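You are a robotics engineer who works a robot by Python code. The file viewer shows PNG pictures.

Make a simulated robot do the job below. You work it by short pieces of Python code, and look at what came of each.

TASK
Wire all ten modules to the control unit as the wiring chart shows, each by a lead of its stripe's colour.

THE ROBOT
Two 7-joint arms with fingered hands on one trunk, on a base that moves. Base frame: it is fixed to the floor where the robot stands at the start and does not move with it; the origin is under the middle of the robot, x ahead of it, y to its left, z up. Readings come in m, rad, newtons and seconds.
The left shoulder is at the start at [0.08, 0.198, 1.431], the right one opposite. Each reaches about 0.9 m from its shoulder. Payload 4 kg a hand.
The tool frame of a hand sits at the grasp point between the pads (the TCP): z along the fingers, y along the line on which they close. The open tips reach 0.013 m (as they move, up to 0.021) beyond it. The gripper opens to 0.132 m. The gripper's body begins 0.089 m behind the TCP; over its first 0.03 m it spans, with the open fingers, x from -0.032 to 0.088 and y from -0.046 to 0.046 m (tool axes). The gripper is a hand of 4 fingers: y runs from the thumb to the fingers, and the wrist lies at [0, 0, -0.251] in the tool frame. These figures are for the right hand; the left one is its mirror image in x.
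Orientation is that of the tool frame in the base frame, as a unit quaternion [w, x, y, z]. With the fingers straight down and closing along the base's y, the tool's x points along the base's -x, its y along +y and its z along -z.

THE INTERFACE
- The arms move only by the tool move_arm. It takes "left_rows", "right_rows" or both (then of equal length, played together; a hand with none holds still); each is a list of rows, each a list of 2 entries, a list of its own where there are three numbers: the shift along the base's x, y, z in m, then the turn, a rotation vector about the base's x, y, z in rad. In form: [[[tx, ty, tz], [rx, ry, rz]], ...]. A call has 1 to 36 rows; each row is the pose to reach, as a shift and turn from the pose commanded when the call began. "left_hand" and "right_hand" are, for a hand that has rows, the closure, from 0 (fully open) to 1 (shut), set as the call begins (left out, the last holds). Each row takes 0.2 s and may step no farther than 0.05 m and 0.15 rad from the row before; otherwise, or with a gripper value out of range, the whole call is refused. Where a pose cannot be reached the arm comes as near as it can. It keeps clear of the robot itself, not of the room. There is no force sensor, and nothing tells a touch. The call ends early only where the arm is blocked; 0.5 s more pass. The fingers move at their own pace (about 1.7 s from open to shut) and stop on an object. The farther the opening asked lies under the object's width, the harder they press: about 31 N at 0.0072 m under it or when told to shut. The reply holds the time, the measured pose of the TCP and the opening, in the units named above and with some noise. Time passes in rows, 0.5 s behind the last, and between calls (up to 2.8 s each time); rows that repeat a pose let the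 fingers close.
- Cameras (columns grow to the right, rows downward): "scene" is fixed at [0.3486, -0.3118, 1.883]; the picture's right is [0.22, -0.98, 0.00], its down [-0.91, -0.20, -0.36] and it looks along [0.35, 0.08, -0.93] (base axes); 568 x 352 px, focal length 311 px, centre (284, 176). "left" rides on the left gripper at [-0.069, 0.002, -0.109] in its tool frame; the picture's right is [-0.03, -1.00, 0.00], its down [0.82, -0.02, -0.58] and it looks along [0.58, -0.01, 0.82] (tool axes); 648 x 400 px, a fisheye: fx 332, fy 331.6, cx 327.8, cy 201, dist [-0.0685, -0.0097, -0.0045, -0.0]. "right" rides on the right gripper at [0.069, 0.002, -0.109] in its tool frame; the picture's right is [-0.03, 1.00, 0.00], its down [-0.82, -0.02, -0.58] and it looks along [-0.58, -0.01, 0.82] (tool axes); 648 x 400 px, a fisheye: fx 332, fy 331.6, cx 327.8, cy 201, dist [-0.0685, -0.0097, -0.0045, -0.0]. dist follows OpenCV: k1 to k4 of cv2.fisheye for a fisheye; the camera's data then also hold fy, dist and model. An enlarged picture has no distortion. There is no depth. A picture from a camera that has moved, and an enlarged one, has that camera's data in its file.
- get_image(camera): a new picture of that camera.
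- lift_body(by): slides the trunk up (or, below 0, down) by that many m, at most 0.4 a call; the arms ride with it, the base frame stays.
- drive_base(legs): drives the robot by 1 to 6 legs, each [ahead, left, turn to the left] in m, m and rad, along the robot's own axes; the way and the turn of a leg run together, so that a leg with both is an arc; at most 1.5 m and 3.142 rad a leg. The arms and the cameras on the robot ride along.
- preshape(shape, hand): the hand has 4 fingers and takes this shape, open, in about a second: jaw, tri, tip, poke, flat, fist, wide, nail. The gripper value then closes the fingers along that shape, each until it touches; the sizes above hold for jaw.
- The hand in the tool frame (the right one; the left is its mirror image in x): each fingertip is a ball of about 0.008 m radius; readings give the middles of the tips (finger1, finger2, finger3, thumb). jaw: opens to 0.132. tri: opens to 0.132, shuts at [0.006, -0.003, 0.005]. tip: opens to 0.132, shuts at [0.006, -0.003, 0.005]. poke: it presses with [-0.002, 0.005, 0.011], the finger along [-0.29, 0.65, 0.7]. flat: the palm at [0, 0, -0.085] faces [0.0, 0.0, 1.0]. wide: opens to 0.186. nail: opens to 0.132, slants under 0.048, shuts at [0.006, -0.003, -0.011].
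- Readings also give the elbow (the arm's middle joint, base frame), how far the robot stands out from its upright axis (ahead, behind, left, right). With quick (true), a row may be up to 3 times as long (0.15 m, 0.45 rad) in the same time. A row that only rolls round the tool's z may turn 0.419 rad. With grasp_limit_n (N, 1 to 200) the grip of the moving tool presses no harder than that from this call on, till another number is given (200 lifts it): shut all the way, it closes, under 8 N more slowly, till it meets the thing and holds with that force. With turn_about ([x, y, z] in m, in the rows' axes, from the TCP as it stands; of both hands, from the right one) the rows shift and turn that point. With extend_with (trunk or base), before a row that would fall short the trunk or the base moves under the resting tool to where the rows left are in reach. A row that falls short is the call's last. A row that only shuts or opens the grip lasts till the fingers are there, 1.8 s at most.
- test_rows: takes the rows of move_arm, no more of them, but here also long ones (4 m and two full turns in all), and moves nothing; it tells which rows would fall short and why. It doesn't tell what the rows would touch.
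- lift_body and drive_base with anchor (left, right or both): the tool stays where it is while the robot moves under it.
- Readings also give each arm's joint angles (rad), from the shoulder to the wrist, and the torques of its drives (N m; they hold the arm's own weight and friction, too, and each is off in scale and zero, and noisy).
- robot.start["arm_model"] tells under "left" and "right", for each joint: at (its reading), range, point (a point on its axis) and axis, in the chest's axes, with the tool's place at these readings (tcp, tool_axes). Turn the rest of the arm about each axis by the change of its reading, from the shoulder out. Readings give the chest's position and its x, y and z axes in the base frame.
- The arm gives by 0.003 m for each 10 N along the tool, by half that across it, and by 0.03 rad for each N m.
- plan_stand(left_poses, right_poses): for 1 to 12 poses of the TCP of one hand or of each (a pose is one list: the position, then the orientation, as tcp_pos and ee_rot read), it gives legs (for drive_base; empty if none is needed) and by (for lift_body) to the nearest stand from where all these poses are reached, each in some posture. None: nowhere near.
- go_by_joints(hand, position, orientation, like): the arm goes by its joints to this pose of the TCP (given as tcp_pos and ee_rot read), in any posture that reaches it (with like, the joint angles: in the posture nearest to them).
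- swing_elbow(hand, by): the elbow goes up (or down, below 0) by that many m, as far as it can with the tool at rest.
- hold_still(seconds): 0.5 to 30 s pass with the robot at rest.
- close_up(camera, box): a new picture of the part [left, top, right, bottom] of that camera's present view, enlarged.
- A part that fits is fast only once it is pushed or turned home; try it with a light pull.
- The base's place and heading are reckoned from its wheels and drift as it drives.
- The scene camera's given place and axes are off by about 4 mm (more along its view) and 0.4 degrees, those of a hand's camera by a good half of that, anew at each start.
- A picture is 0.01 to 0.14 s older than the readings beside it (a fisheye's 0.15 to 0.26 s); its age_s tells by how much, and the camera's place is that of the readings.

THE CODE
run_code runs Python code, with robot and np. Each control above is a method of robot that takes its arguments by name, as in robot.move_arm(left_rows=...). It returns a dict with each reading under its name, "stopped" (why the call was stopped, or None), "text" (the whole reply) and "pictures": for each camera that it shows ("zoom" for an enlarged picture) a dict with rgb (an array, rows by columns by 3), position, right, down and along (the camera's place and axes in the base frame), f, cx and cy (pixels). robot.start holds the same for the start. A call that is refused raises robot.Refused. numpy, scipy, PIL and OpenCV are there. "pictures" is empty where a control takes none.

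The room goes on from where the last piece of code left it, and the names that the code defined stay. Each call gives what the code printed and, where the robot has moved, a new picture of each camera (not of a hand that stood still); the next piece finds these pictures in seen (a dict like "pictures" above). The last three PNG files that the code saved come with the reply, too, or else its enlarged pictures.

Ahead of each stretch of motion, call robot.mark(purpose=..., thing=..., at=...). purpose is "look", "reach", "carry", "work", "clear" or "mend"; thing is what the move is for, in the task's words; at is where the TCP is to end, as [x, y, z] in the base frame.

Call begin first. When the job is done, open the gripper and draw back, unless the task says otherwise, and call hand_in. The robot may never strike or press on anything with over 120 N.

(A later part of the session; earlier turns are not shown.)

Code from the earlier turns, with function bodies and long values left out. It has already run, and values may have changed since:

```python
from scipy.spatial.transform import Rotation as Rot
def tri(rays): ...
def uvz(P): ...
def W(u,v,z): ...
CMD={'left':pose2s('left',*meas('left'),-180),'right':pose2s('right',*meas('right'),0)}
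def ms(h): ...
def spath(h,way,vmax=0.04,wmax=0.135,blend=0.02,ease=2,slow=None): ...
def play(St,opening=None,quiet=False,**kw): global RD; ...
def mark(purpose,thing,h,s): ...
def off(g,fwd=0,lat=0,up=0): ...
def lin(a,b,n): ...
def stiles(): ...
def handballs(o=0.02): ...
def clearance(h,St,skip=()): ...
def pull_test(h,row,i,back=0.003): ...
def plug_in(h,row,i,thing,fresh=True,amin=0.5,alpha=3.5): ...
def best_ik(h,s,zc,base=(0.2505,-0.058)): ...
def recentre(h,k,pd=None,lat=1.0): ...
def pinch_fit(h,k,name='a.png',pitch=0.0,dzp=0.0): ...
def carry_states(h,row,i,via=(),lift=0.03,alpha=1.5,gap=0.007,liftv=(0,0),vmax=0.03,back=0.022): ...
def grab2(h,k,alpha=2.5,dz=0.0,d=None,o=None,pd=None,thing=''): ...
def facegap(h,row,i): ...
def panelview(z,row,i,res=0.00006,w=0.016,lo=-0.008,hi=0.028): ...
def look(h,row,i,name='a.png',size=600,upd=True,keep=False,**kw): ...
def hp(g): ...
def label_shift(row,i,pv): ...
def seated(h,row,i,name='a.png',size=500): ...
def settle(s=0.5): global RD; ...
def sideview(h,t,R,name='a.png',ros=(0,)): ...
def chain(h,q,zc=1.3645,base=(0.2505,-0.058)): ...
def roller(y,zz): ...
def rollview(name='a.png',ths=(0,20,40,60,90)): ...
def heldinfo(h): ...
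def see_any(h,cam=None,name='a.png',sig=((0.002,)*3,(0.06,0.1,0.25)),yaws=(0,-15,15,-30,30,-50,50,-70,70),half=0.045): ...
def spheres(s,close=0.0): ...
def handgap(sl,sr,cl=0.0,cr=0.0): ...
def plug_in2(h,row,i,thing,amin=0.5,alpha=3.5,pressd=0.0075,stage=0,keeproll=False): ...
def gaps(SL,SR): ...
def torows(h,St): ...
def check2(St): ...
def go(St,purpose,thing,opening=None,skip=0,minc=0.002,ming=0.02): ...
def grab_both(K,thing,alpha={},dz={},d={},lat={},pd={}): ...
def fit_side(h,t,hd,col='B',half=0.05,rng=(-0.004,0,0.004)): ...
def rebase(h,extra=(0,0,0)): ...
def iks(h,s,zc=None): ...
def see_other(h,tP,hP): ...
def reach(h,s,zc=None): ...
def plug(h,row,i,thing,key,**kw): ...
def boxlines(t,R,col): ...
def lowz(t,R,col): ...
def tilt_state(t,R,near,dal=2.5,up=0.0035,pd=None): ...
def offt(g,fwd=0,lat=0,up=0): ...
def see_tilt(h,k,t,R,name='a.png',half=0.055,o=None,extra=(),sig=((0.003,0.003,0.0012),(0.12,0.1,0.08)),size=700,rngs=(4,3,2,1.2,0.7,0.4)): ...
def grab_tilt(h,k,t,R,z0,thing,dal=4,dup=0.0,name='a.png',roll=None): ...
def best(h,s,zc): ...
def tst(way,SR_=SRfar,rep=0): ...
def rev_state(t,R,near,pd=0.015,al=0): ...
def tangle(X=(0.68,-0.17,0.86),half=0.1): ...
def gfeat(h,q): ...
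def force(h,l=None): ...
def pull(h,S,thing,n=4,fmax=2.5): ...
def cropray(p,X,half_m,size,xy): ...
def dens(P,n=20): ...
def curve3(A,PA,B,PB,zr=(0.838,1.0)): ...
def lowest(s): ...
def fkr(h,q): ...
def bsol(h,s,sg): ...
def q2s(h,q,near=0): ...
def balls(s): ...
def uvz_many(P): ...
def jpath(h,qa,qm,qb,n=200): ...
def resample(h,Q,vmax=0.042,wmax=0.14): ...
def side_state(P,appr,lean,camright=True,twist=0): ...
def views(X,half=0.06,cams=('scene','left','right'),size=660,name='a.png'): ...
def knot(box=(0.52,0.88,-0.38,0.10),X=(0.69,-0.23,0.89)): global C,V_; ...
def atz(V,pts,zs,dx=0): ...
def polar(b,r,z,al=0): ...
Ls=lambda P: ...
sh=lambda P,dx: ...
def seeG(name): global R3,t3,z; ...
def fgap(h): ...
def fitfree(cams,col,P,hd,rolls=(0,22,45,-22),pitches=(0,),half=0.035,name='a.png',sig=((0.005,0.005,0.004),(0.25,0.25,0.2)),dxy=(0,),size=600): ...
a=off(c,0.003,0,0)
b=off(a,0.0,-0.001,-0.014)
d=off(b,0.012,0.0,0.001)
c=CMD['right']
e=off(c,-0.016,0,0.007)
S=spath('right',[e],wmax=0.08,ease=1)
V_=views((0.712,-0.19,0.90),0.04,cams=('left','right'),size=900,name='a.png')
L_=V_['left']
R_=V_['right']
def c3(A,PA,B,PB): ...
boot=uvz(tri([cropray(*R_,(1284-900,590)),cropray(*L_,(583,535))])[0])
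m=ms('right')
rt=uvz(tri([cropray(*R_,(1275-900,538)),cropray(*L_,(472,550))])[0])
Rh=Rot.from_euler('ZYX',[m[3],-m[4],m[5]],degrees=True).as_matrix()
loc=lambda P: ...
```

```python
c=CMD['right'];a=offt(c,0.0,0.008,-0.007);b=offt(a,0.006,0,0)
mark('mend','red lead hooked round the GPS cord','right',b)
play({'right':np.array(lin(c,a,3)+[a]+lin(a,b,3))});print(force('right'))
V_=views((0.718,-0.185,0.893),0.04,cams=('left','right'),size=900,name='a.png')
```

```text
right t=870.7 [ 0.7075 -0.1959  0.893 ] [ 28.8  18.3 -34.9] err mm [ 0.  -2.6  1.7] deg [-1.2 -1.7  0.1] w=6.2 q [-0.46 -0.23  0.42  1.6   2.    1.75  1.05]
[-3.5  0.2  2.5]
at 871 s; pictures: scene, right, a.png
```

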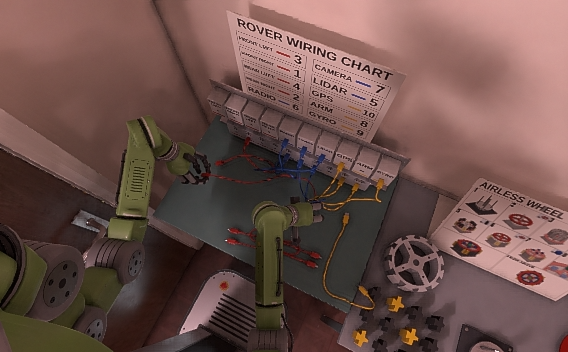

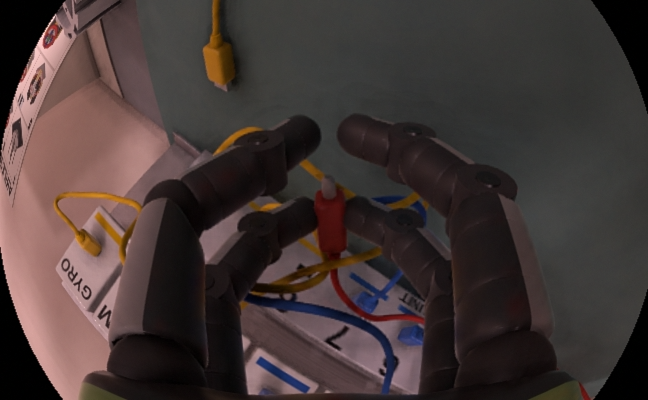

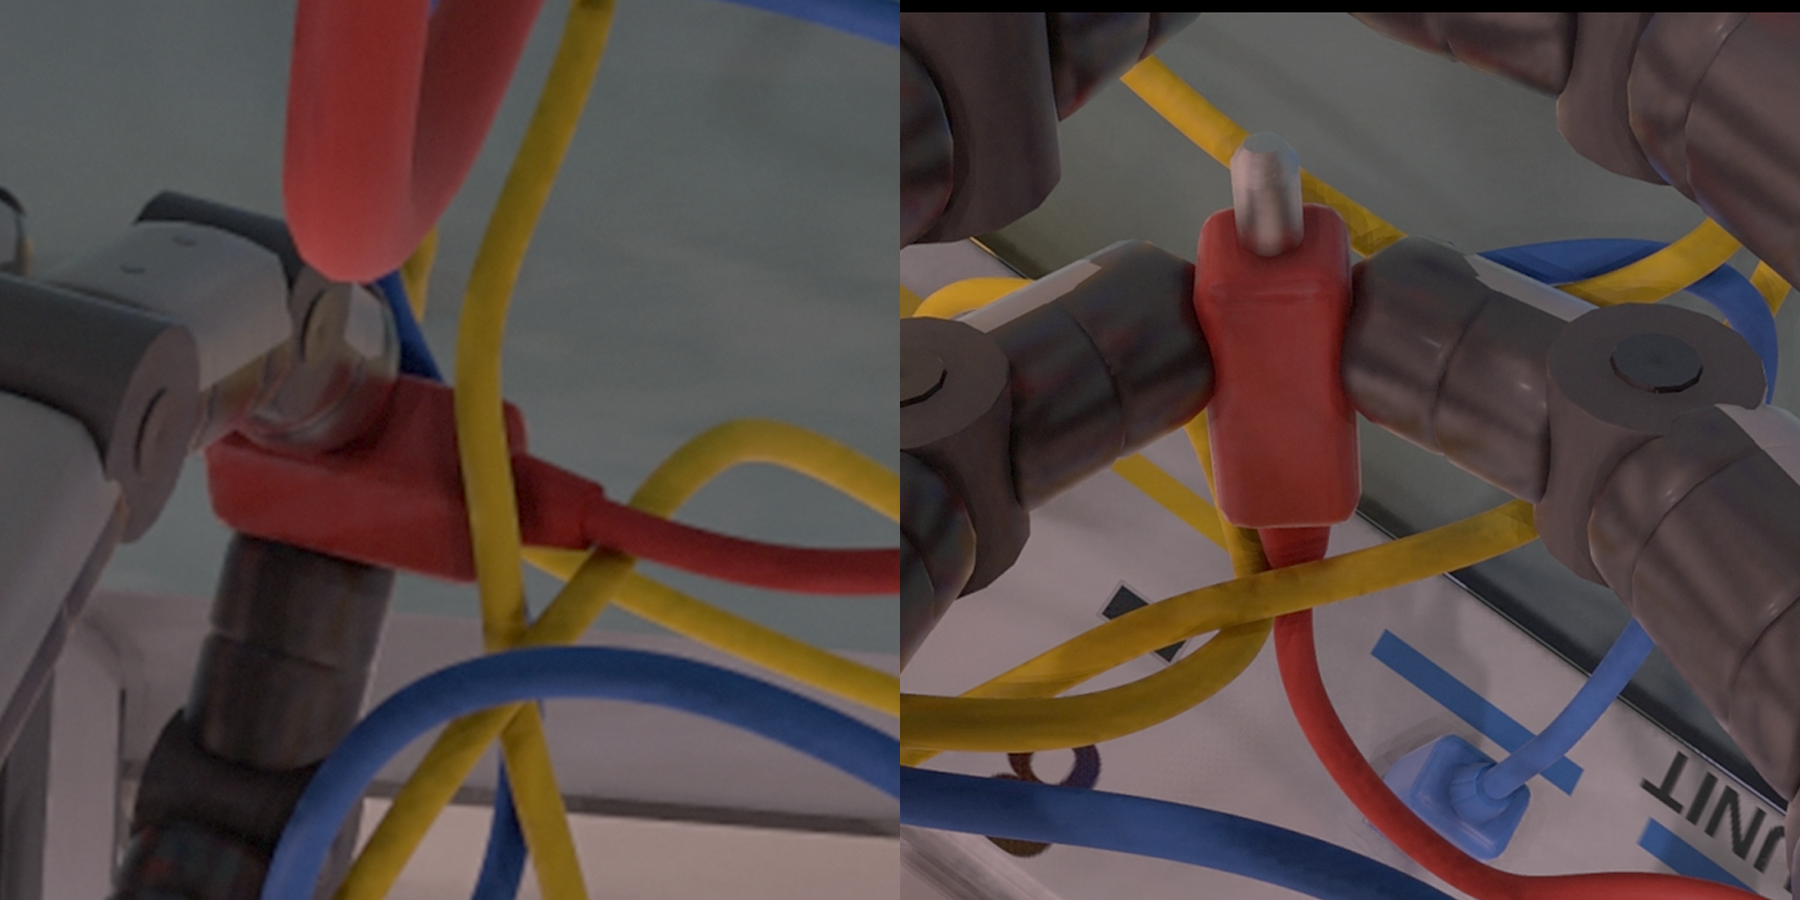

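```python
def Rs(s): return Rot.from_euler('ZYX',[s[3],-s[4],s[5]],degrees=True)
def about(s,c,rv,n=6,sh_=(0,0,0)):
    out=[];R0=Rs(s);P=s[:3]+R0.apply(c)
    for k in range(1,n+1):
        R1=R0*Rot.from_rotvec(np.radians(rv)*k/n);e=R1.as_euler('ZYX',degrees=True)
        out.append(np.r_[P+R0.apply(np.array(sh_)*k/n)-R1.apply(c),s[3]+(e[0]-s[3]+180)%360-180,-e[1],e[2]])
    return np.array(out)
S=about(CMD['right'],np.array([0.016,0.002,-0.009]),np.array([0,30,8.]),7,(0.003,0.001,-0.002));print(S[-1].round(4))
go({'right':S},'mend','red lead hooked round the GPS cord');print(force('right'))
V_=views((0.722,-0.183,0.89),0.04,cams=('left','right'),size=900,name='a.png')
```

```text
[  0.7133  -0.1876   0.8988  19.6677  -9.3352 -34.0048]
right t=876.4 [ 0.7129 -0.1891  0.9009] [ 18.7 -11.  -34.3] err mm [-0.5 -1.5  2.1] deg [-1.  -1.7 -0.3] w=5.9 q [-0.46  0.17  0.53  1.    1.59  2.45  0.55]
[-1.6 -0.1  1.2]
at 876 s; pictures: scene, right, a.png
```

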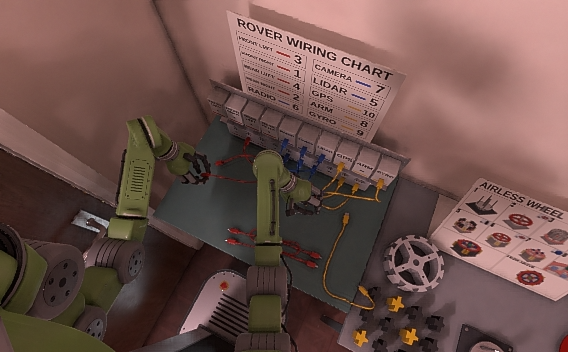

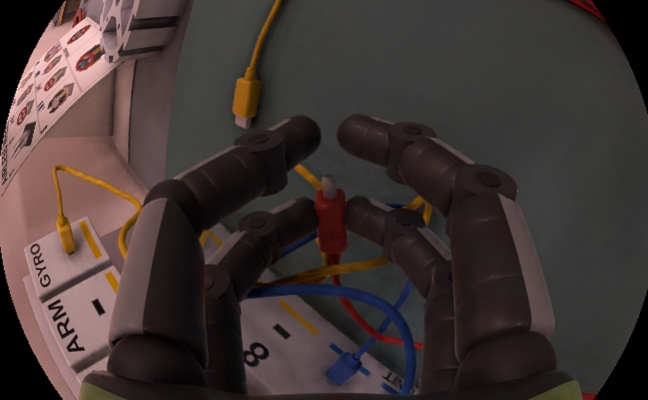

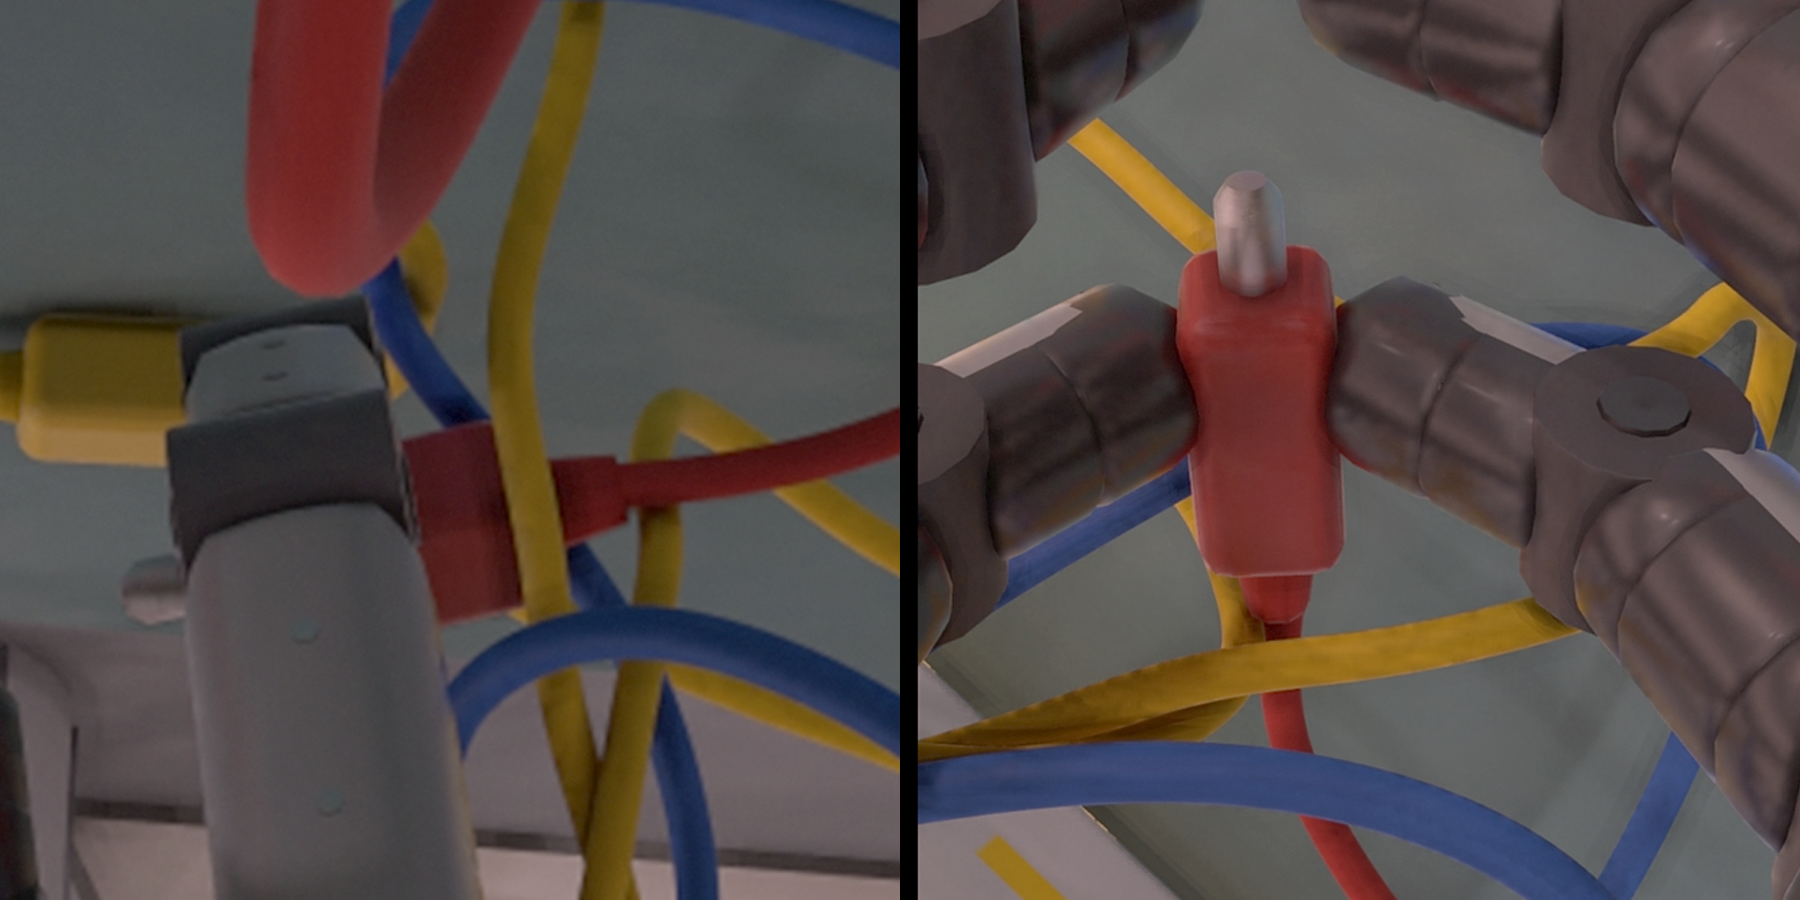

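```python
L_=V_['left'];R_=V_['right'];m=ms('right');Rh=Rs(m).as_matrix()
boot=uvz(tri([cropray(*R_,(1279-900,612)),cropray(*L_,(620,487))])[0])
print('boot',loc(boot),boot)
for nm,PR_,PL_ in (('Y3u',[(1560,612),(1450,640),(1350,657),(1270,668),(1170,682),(1080,705),(1000,735)],[(582,10),(550,140),(515,280),(515,420),(535,530),(555,650),(580,780),(615,895)]),
 ('Y2',[(1185,500),(1215,560),(1238,610),(1243,640),(1220,715),(1150,732)],[(895,560),(780,470),(690,408),(655,430),(658,520),(650,650),(622,780),(603,895)]),
 ('B3l',[(1640,340),(1560,335),(1180,485),(1100,535),(1020,580)],[(380,290),(410,350),(460,405),(590,570),(650,670),(685,780),(698,890)]),
 ('B3u',[(950,790),(1100,772),(1250,775),(1400,805),(1550,870)],[(455,720),(520,660),(620,632),(750,650),(895,715)]),
 ('R4',[(1284,630),(1285,715),(1330,840),(1365,890)],[(625,485),(720,475),(820,455),(895,428)])):
    P=c3(R_,sh(PR_,900),L_,PL_);print(nm);print(np.c_[loc(P),P.round(4)])
```

```text
boot [[27.4  1.4 -1.7]] [ 0.7378 -0.1803  0.8936]
Y3u
[[ 19.1     24.4      8.1      0.7215  -0.16     0.8904]
 [ 18.4     14.7     11.8      0.7242  -0.1653   0.8989]
 [ 18.3      6.4     13.6      0.7271  -0.1705   0.9049]
 [ 18.3     -0.      14.5      0.7295  -0.1748   0.9092]
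 [ 18.4     -8.1     15.8      0.7325  -0.1801   0.9147]
 [ 18.8    -15.3     17.7      0.7354  -0.1842   0.9202]
 [ 19.6    -21.5     20.1      0.7383  -0.1873   0.9254]]
Y2
[[ 35.7     -9.1    -25.3      0.7502  -0.1994   0.8786]
 [ 31.4     -8.7    -20.5      0.7459  -0.1977   0.8831]
 [ 37.4     -5.9    -17.8      0.7504  -0.1921   0.8826]
 [ 30.4     -5.4    -10.6      0.7435  -0.1898   0.8895]
 [ 38.8     -3.5    -12.       0.7507  -0.1865   0.8857]
 [ 29.7     -3.1     -3.3      0.7417  -0.1839   0.8943]
 [ 40.1     -3.      -9.1      0.7516  -0.184    0.8876]
 [ 28.8     -2.6      1.5      0.7406  -0.1811   0.8981]
 [ 44.8     -5.4     -3.6      0.7566  -0.1811   0.8924]
 [ 26.2     -4.4     12.5      0.7385  -0.1768   0.9085]
 [ 49.4    -12.8     -5.4      0.7637  -0.1862   0.8942]
 [ 22.8    -10.      17.2      0.7372  -0.1793   0.9161]]
B3l
[[ 21.      -8.3    -11.3      0.7358  -0.1952   0.8924]
 [ 24.7    -16.      -8.4      0.742   -0.1982   0.8983]
 [ 27.2    -23.5     -5.2      0.7469  -0.2011   0.9045]]
B3u
[[ 41.3    -16.3      6.1      0.757   -0.1847   0.907 ]
 [ 31.      -2.      15.       0.742   -0.172    0.9083]
 [ 21.5      9.7     25.9      0.7285  -0.1599   0.9124]]
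R4
[[32.4     1.1    -3.      0.7426 -0.1798  0.8917]
 [43.5     1.1    -2.4     0.753  -0.176   0.8901]]
at 876 s; pictures: none, as the robot has not moved
```

```python
c=CMD['right'];a=offt(c,0.0,0.006,0.004);b=offt(a,0.009,0.001,0)
mark('mend','red lead hooked round the GPS cord','right',b)
play({'right':np.array(lin(c,a,2)+[a]+lin(a,b,3))});print(force('right'))
V_=views((0.728,-0.175,0.893),0.04,cams=('left','right'),size=900,name='a.png')
```

```text
right t=877.9 [ 0.7185 -0.1791  0.8984] [ 18.6 -11.1 -34.4] err mm [-0.4 -2.   1.6] deg [-1.1 -1.8 -0.4] w=5.8 q [-0.48  0.22  0.5   0.96  1.6   2.44  0.58]
[-1.3 -0.1  0.5]
at 878 s; pictures: scene, right, a.png
```

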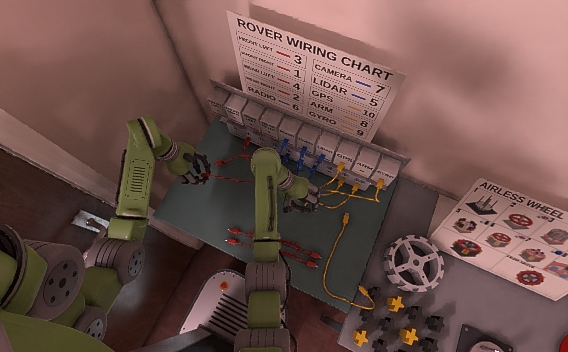

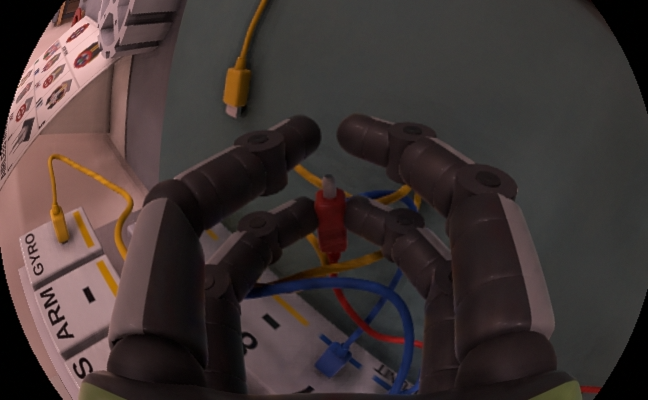

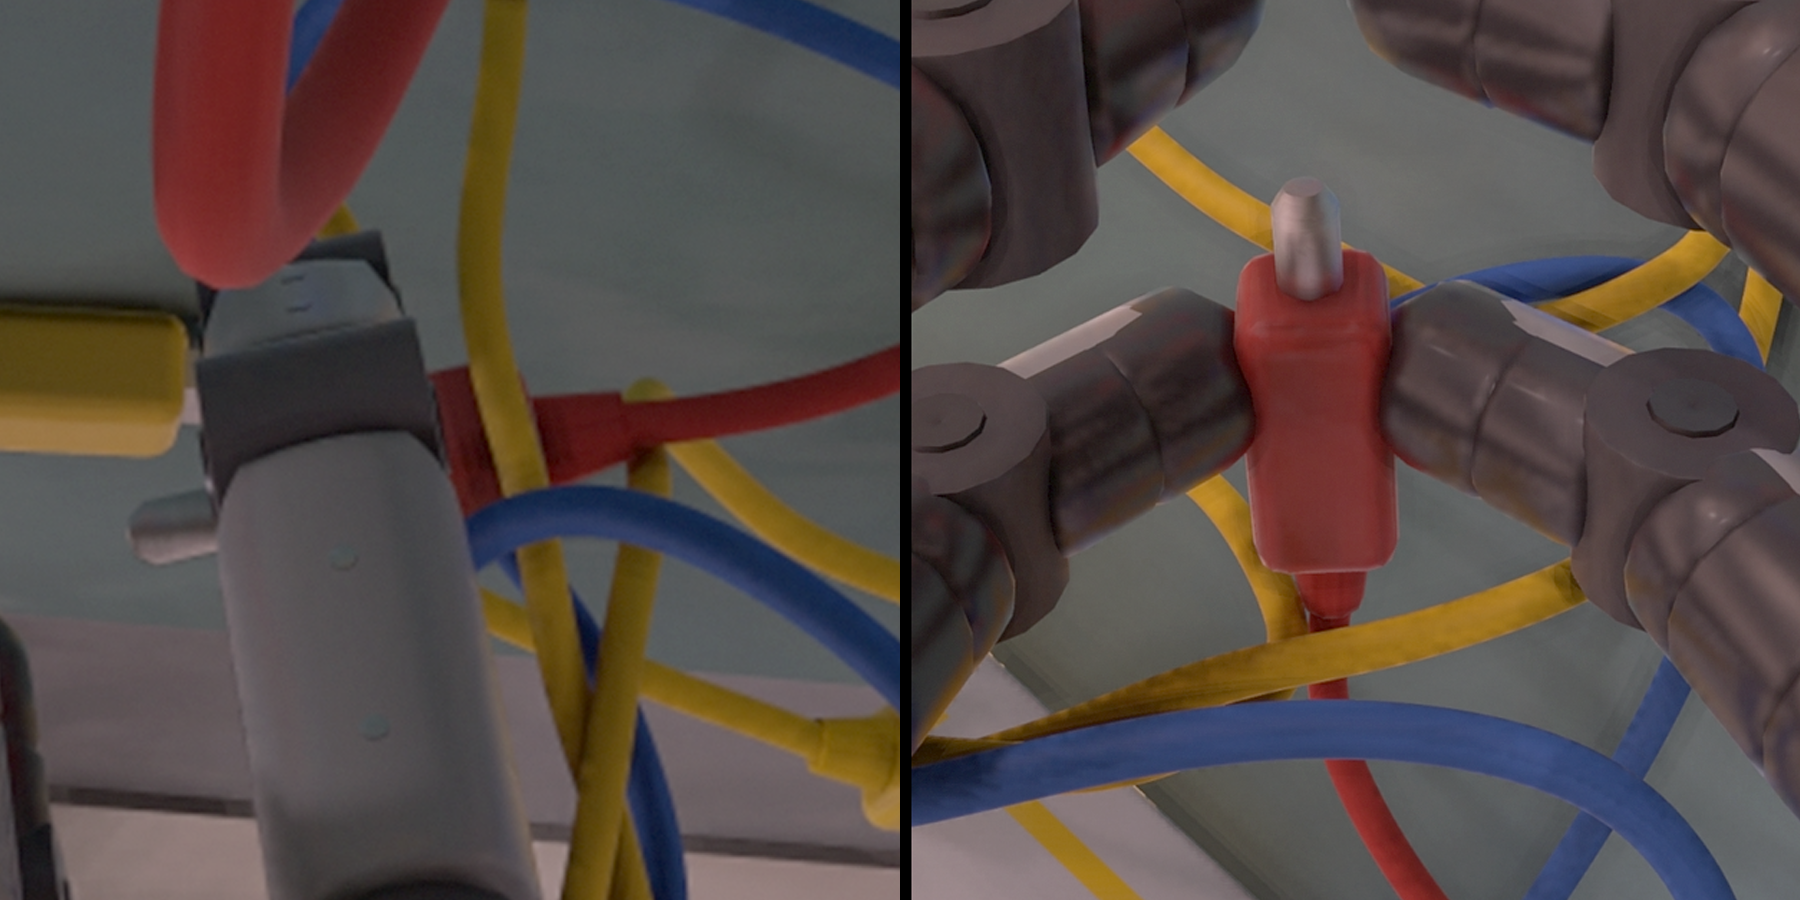

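```python
c=CMD['right'];a=offt(c,0.003,0.0,-0.004)
mark('mend','red lead hooked round the GPS cord','right',a)
play({'right':np.array(lin(c,a,2))},quiet=True)
e=np.array([0.692,-0.192,0.902,25,18,-20.])
S=np.r_[[a,a],spath('right',[offt(a,-0.008,0,0.004),e],vmax=0.008,wmax=0.07,ease=1)]
go({'right':S},'mend','red lead hooked round the GPS cord',{'right':0.024});settle();print(force('right'))
V_=views((0.725,-0.175,0.885),0.05,cams=('left','right'),size=900,name='a.png')
```

```text
right t=882.6 [ 0.6922 -0.1939  0.9029] [ 24.   16.2 -19.8] err mm [ 0.2 -1.9  0.9] deg [-1.  -1.8  0.2] w=23.6 q [-0.32 -0.25  0.48  1.68  2.19  1.95  0.83]
[-1.8 -0.2  1.1]
at 883 s; pictures: scene, right, a.png
```

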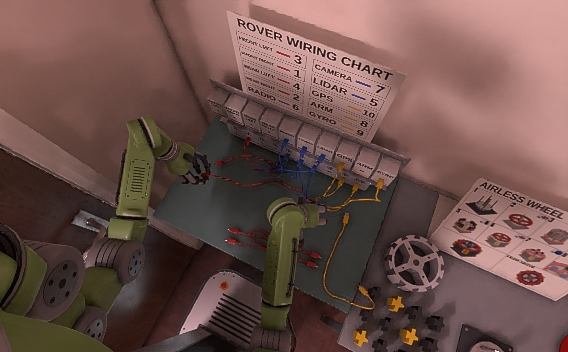

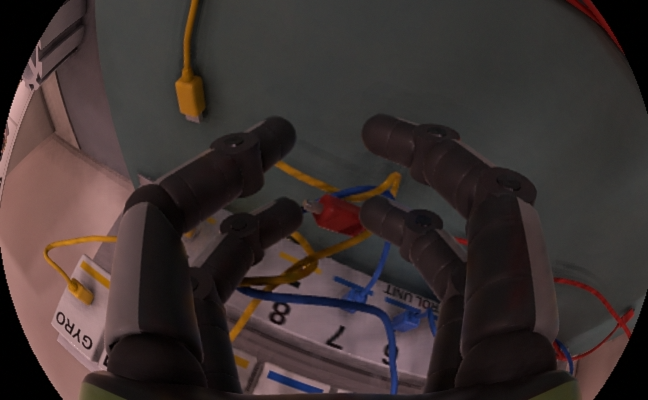

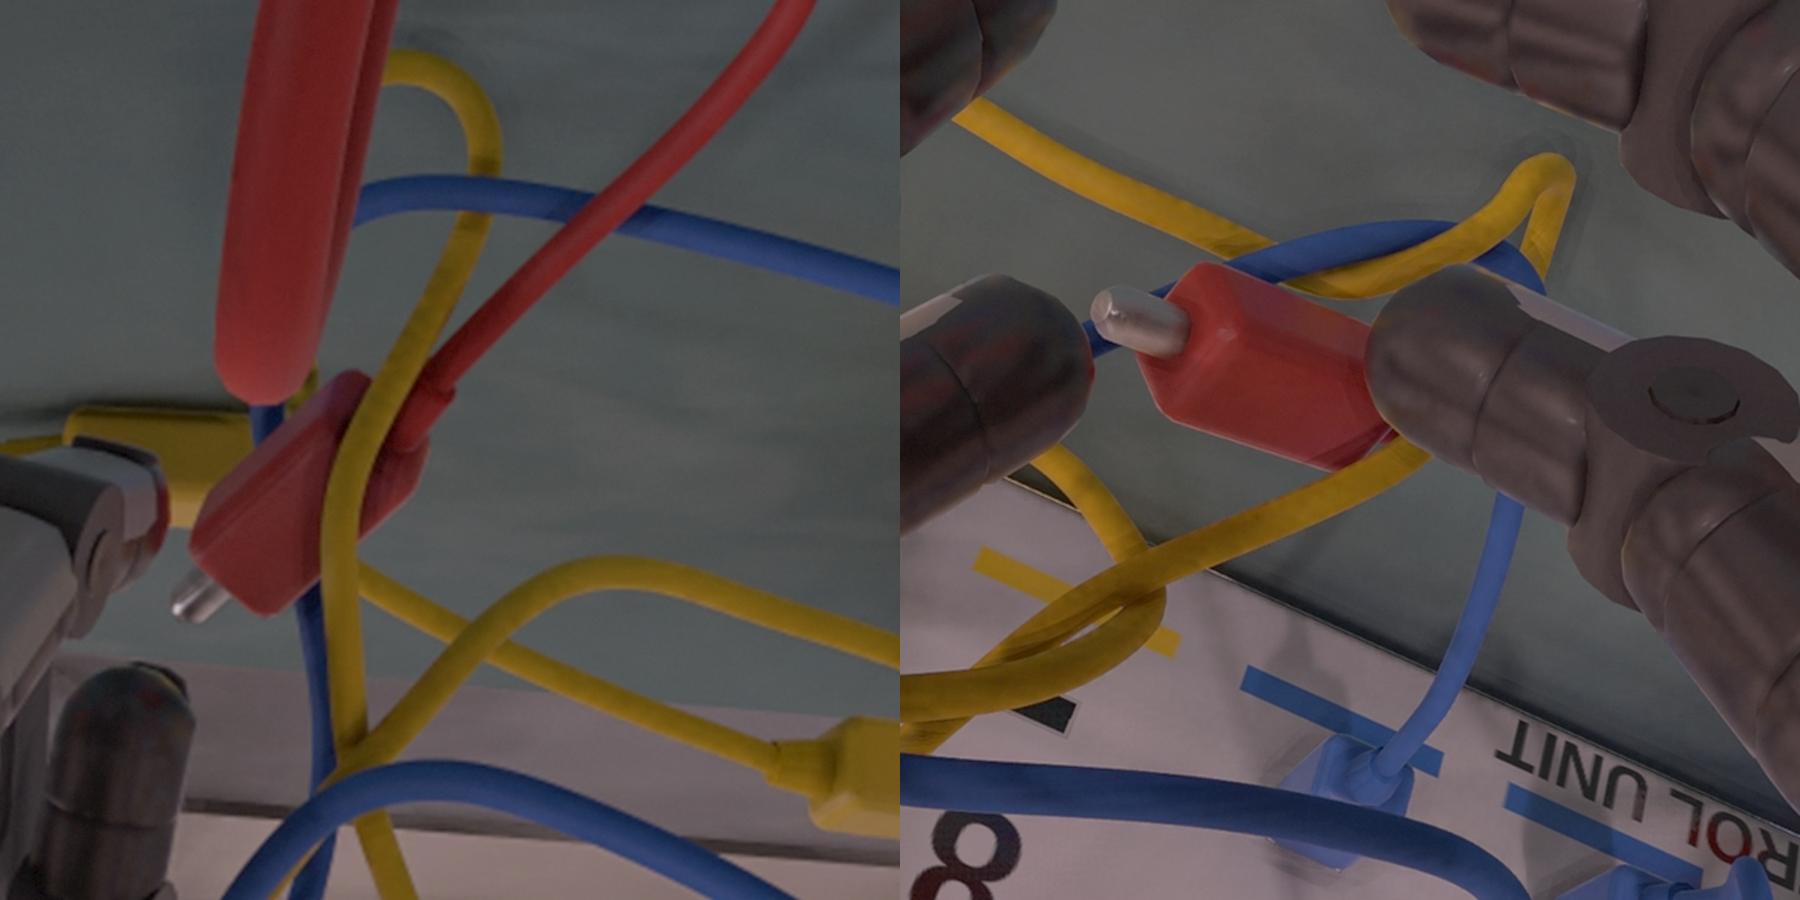

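```python
L_=V_['left'];R_=V_['right'];m=ms('right')
pin=uvz(tri([cropray(*R_,(1108-900,308)),cropray(*L_,(185,610))])[0]);fc=uvz(tri([cropray(*R_,(1178-900,332)),cropray(*L_,(226,578))])[0]);print('pin',pin,'face',fc)
ax=(pin-fc)/np.linalg.norm(pin-fc);print(ax,np.degrees(np.arctan2(ax[1],ax[0])),np.degrees(np.arcsin(ax[2])))
t,R=fitfree(('left','right'),'R',fc-0.014*ax,np.degrees(np.arctan2(ax[1],ax[0])),rolls=(-45,-22,0,22),pitches=(np.degrees(np.arcsin(ax[2])),),name='b.png',sig=((0.002,)*3,(0.3,0.15,0.15)))
loc2=lambda P:((np.atleast_2d(np.array([W(*q) for q in P]))-t)@R*1000).round(1)
for nm,PR_,PL_ in (('Y3u',[(1550,200),(1537,255),(1420,455),(1330,492),(1240,535),(1150,570),(1060,610)],[(470,90),(485,180),(455,270),(400,370),(352,460),(338,560),(348,700),(375,830)]),
 ('B3l',[(1500,262),(1400,233),(1300,253),(1230,272),(1100,338)],[(400,195),(350,220),(280,330),(265,420),(305,590),(322,700),(318,850)]),
 ('B3left',[(1505,510),(1485,610),(1440,700),(1390,762)],[(470,195),(580,205),(700,232),(895,287)])):
    P=c3(R_,sh(PR_,900),L_,PL_);print(nm);print(np.c_[loc2(P),P.round(4)])
```

```text
pin [ 0.7025 -0.2057  0.8959] face [ 0.7053 -0.1987  0.8937]
[-0.3571 -0.8918  0.2778] -111.81955970681896 16.127341790831377
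face [ 0.704  -0.1968  0.894 ] ypr [-120.2  -22.2  -56.3] n 141 0.57 low 36.8
Y3u
[[-54.8     21.     -15.7      0.7233  -0.1608   0.849 ]
 [-26.9     -8.5     -1.4      0.7126  -0.1702   0.8896]
 [-18.1    -10.4      5.       0.7132  -0.1778   0.8977]
 [-11.3    -11.3     12.4      0.7159  -0.1844   0.9048]
 [ -4.9    -11.4     19.5      0.7187  -0.1912   0.9109]
 [  0.9    -11.5     27.3      0.7223  -0.1976   0.9172]]
B3l
[[-39.2     11.5    -16.4      0.7124  -0.1679   0.8618]
 [-38.2     10.8    -16.8      0.7114  -0.1682   0.8625]
 [-26.      13.7    -13.5      0.7093  -0.1803   0.8666]
 [-14.1     11.3     -7.7      0.7079  -0.1899   0.876 ]
 [ -8.7     11.8     -2.2      0.71    -0.1958   0.8804]
 [ -0.      11.      10.3      0.716   -0.2053   0.8908]]
B3left
[[-69.7      7.6     12.5      0.7492  -0.1482   0.8682]]
at 883 s; pictures: b.png
```

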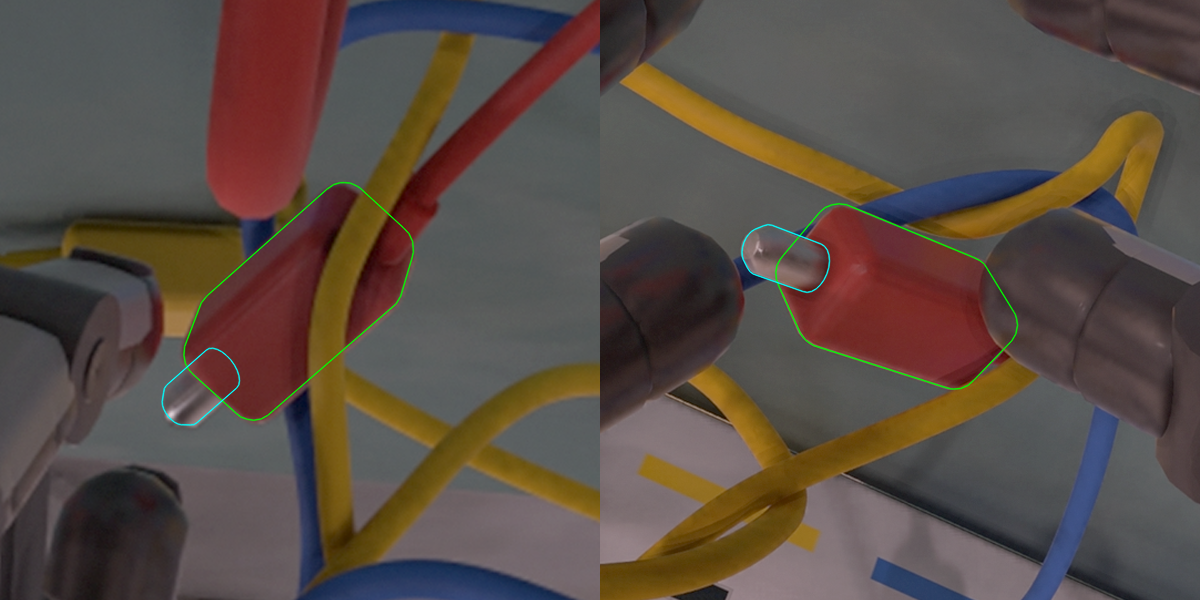

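```python
a=np.array([0.683,-0.199,0.896,20,26,-28.]);b=np.array([0.714,-0.191,0.894,20,26,-28.])
print(lowest(b))
S=np.r_[spath('right',[a],vmax=0.008,wmax=0.07,ease=0),[a],lin(a,b,7)]
go({'right':S},'mend','red lead hooked round the GPS cord',{'right':0.002});print(force('right'))
V_=views((0.725,-0.175,0.88),0.05,cams=('left','right'),size=900,name='a.png')
```

```text
0.8617436278749114
right t=886.0 [ 0.7143 -0.1917  0.8953] [ 19.1  24.2 -27.9] err mm [ 0.3 -0.7  1.3] deg [-0.9 -1.8  0.1] w=0.0 q [-0.43 -0.2   0.38  1.64  2.07  1.75  1.19]
[-1.   0.3  0.5]
at 886 s; pictures: scene, right, a.png
```

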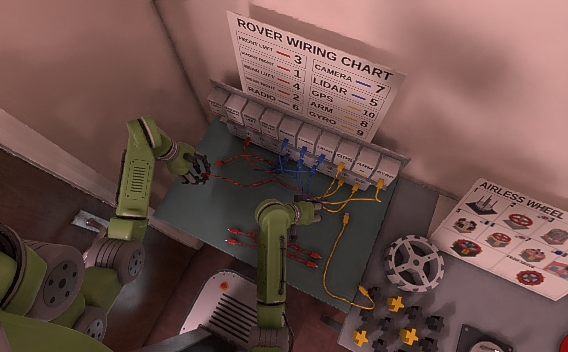

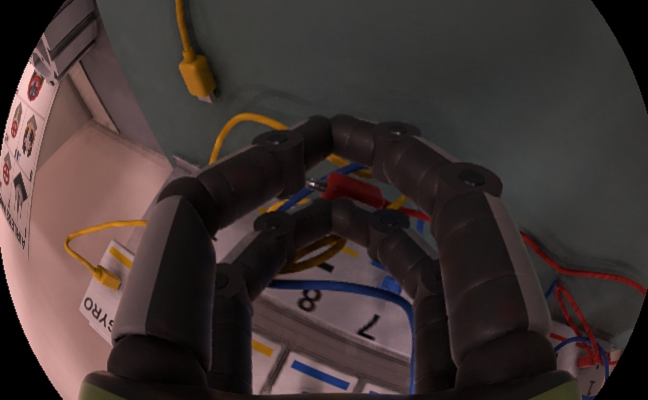

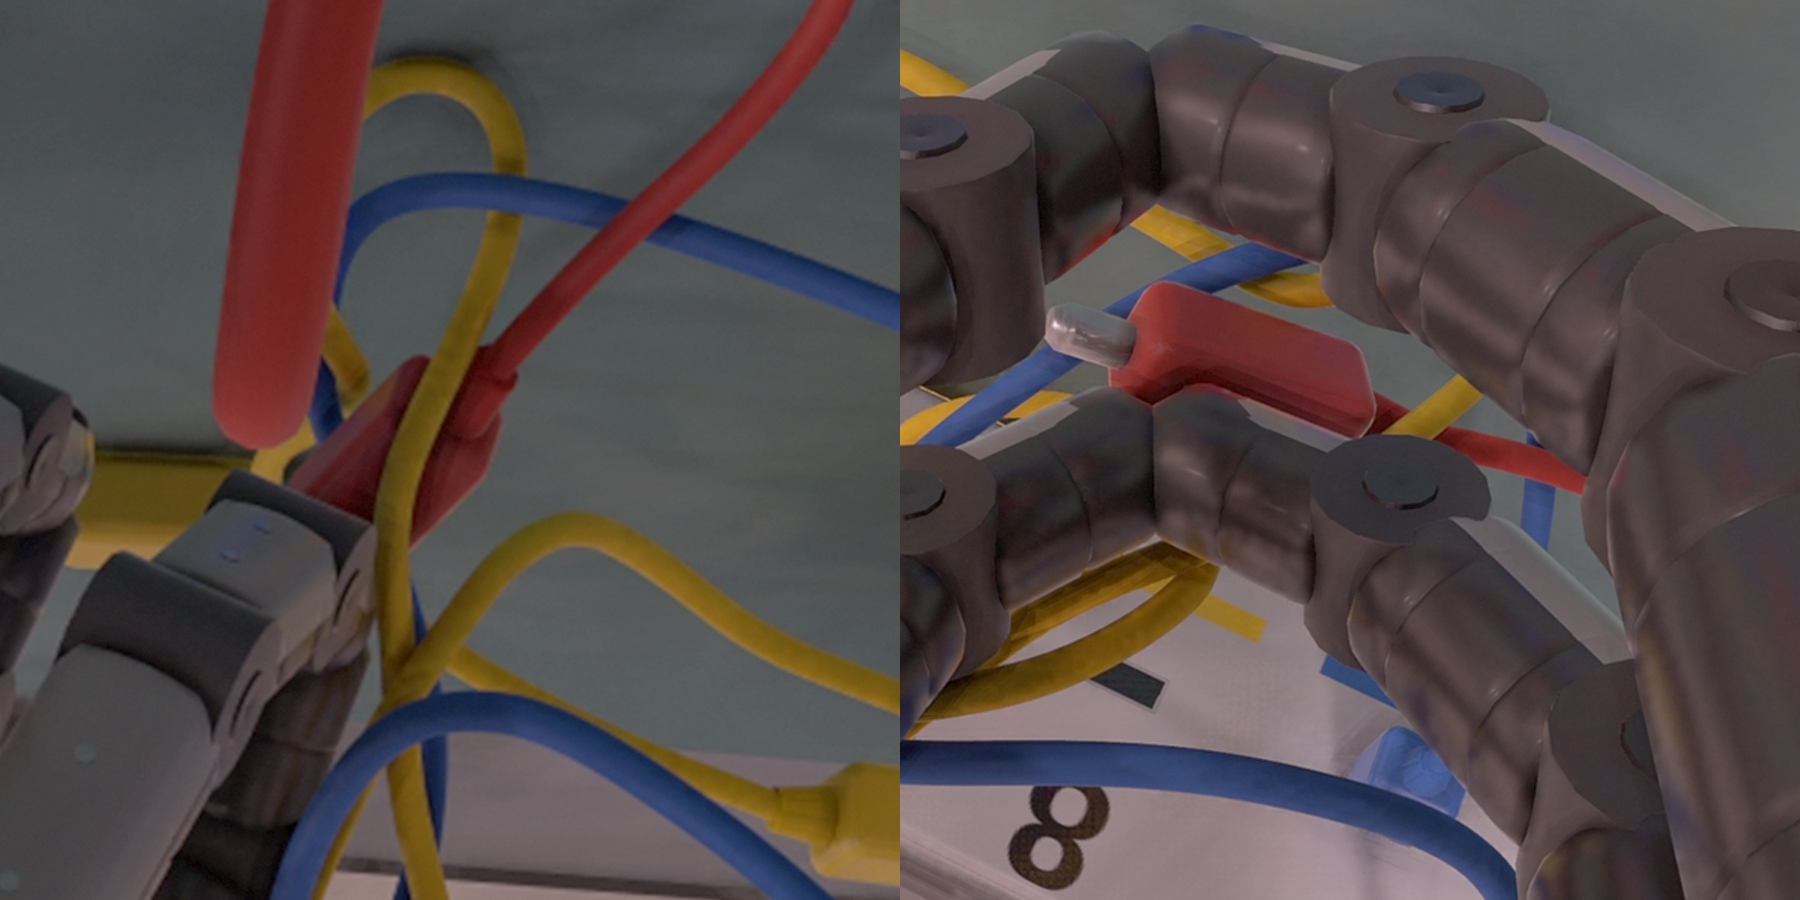

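```python
L_=V_['left'];R_=V_['right'];m=ms('right');print(m)
bt=uvz(tri([cropray(*R_,(1430-900,435)),cropray(*L_,(498,362))])[0]);print('boot',bt)
t,R=fitfree(('left','right'),'R',(0.716,-0.184,0.879),-122,rolls=(-56,-75,-35),pitches=(15,),name='b.png',sig=((0.004,)*3,(0.3,0.15,0.15)),dxy=(-0.002,0.002))
for nm,PR_,PL_ in (('Y3u',[(1470,388),(1430,415),(1390,438),(1170,550),(1080,590)],[(505,150),(480,280),(440,380),(400,470),(392,580),(402,700),(415,830)]),
 ('B3l',[(1290,258),(1220,270),(1130,310),(1030,370),(940,425)],[(400,190),(350,240),(325,330),(322,420),(415,600),(432,700),(428,800)]),
 ('Y3l',[(1320,292),(1260,282),(1190,238)],[(330,315),(352,380),(290,455),(455,660),(600,735)])):
    P=c3(R_,sh(PR_,900),L_,PL_);print(nm);print(np.c_[loc2(P),P.round(4)])
```

```text
[  0.7143  -0.1917   0.8953  19.0526  24.1625 -27.9173]
boot [ 0.7283 -0.1671  0.8724]
face [ 0.7173 -0.1988  0.8821] ypr [-110.2  -16.8  -66.8] n 85 0.34 low 27.2
Y3u
[[-37.2      2.8     -6.2      0.7248  -0.1652   0.8665]
 [-31.7     -2.2     -4.9      0.7227  -0.1684   0.873 ]
 [-26.4     -6.7     -3.8      0.7207  -0.1717   0.8788]
 [ -6.3    -18.5      9.8      0.7231  -0.1881   0.9002]
 [  0.8    -21.2     16.5      0.7259  -0.1949   0.9072]]
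B3l
[[-11.6      8.8    -10.4      0.7141  -0.1896   0.867 ]
 [ -5.4      8.4     -6.2      0.7158  -0.196    0.8708]
 [  1.       8.5      3.4      0.7224  -0.2037   0.8762]
 [  8.       7.      16.       0.731   -0.2121   0.8843]
 [ 15.7      2.6     25.2      0.7355  -0.2192   0.8938]]
Y3l
[[-15.8      6.4     -9.3      0.7159  -0.1851   0.8684]
 [ -9.1      6.4     -7.7      0.7151  -0.1914   0.8709]
 [ -2.3     13.1     -5.       0.7171  -0.2008   0.868 ]]
at 886 s; pictures: b.png
```

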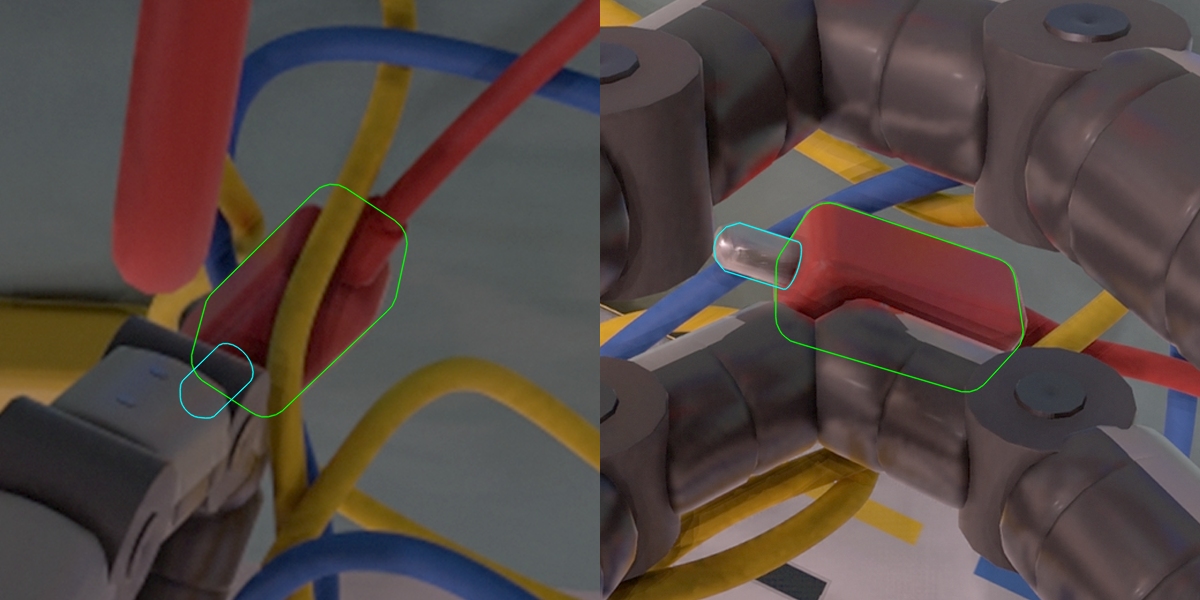

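```python
c=CMD['right'];a=np.array([0.696,-0.196,0.897,20,24,-28.]);b=np.array([0.696,-0.195,0.8795,20,24,-28.]);d=np.array([0.716,-0.191,0.8785,20,24,-28.])
print(lowest(d))
S=np.array(lin(c,a,3)+lin(a,b,3)+lin(b,d,6))
go({'right':S},'mend','red lead hooked round the GPS cord');print(force('right'))
V_=views((0.725,-0.175,0.875),0.05,cams=('left','right'),size=900,name='a.png')
```

```text
0.8472515805508056
right t=889.2 [ 0.7161 -0.1923  0.8805] [ 19.2  22.2 -28. ] err mm [ 0.1 -1.3  2. ] deg [-0.8 -1.8  0. ] w=0.0 q [-0.42 -0.17  0.36  1.58  2.08  1.74  1.2 ]
[-3.2  0.2  2.5]
at 890 s; pictures: scene, right, a.png
```

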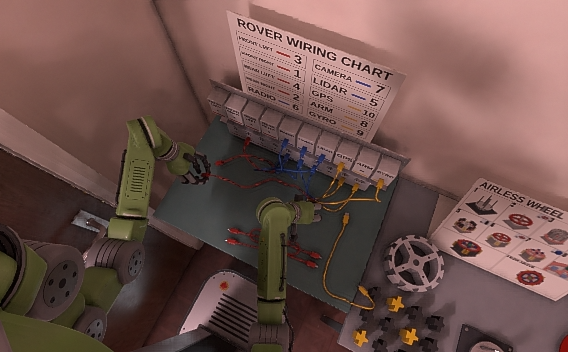

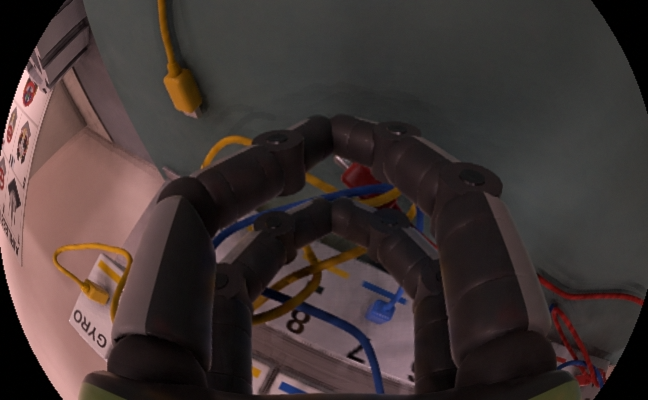

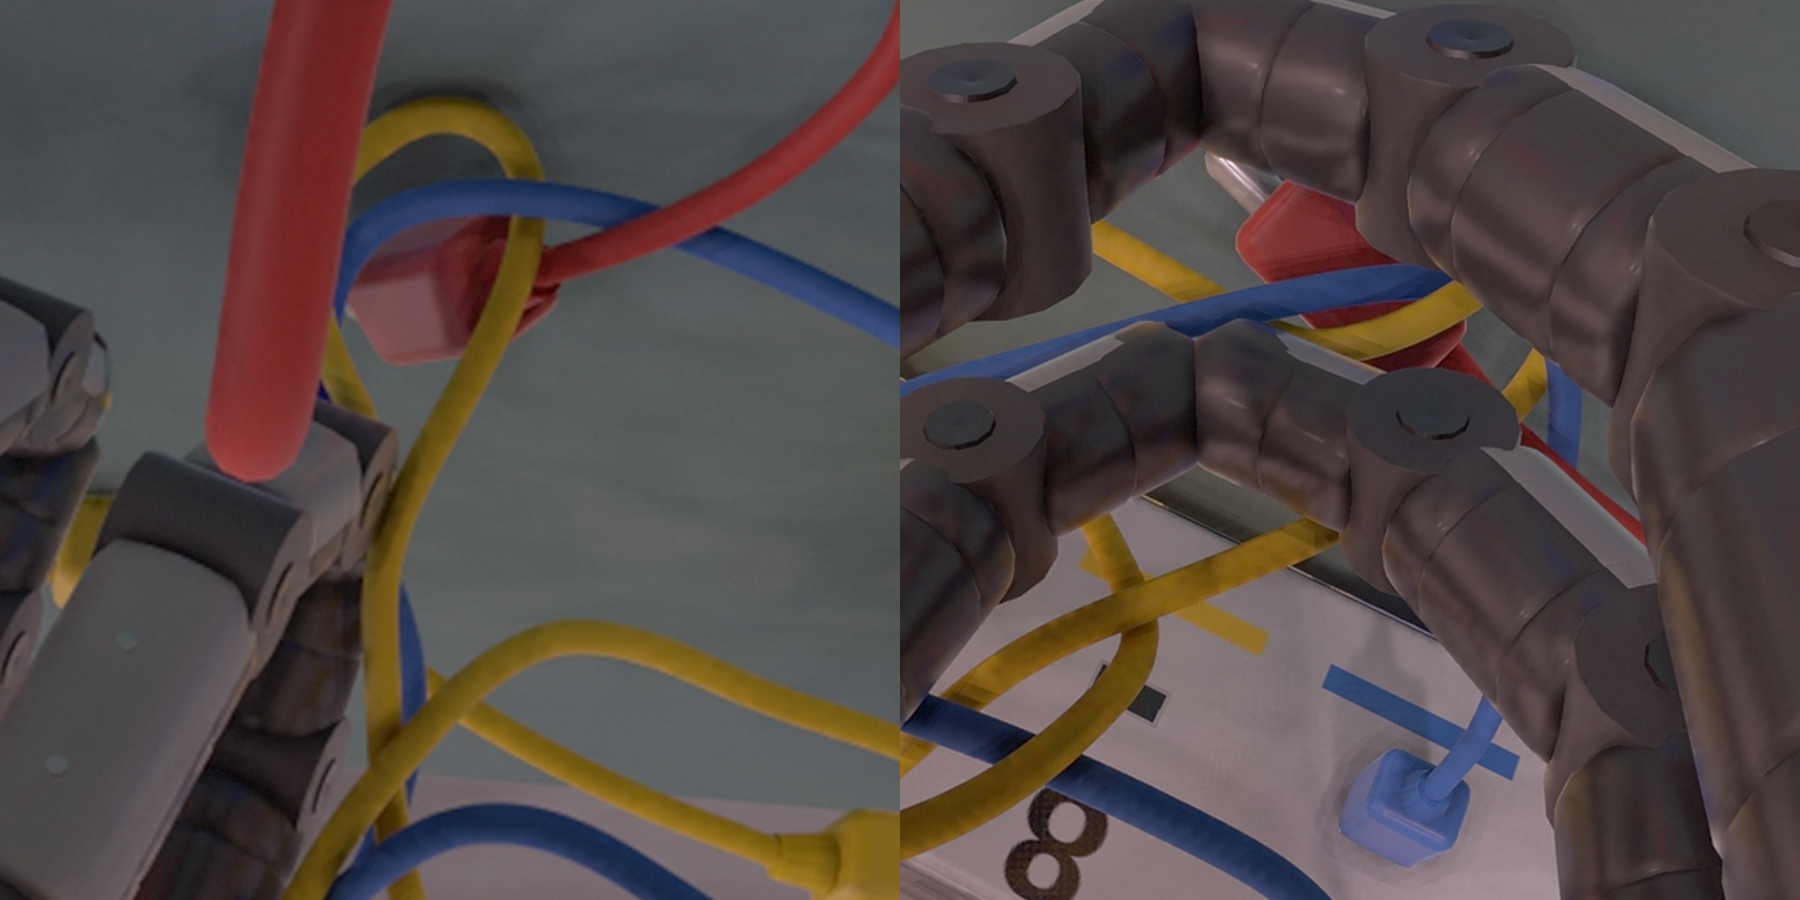

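```python
L_=V_['left'];R_=V_['right'];m=ms('right')
t,R=fitfree(('left','right'),'R',(0.722,-0.182,0.851),-135,rolls=(-90,-60,-30,0),pitches=(-20,),name='b.png',sig=((0.005,)*3,(0.3,0.2,0.2)),dxy=(-0.003,0.003))
print('rear',uvz(t-0.0276*R[:,0]))
VS=views((0.74,-0.12,0.88),0.09,cams=('scene','left'),size=900,name='a.png')
for hd,al,ro in((-90,20,20),(-70,20,20),(-60,20,10),(-45,25,0),(-90,0,30),(-70,0,30)):
    e=np.array([0.745,-0.115,0.865,hd,al,ro]);print(hd,al,ro,check2({'right':spath('right',[[0.69,-0.18,0.93,0,15,-10],e])})[:160].split('\n')[0],round(lowest(e),3),clearance('right',[e]),handgap(CMD['left'],e)[0])
```

```text
face [ 0.7232 -0.197   0.8509] ypr [-100.2   12.5  -28.1] n 55 1.41 low 3.7
rear [ 0.7279 -0.1705  0.8569]
-90 20 20 every row is in reach 0.838 (0.0237, (0, 6), 0, 18) 0.1298
-70 20 20 every row is in reach 0.838 (0.0281, (0, 6), 0, 2) 0.14
-60 20 10 every row is in reach 0.841 (0.0269, (0, 6), 0, 2) 0.1429
-45 25 0 every row is in reach 0.841 (0.0305, (0, 6), 0, 2) 0.145
-90 0 30 every row is in reach 0.847 (0.0283, (0, 6), 0, 18) 0.1534
-70 0 30 every row is in reach 0.847 (0.0321, (0, 6), 0, 2) 0.1715
at 890 s; pictures: scene, b.png, a.png
```

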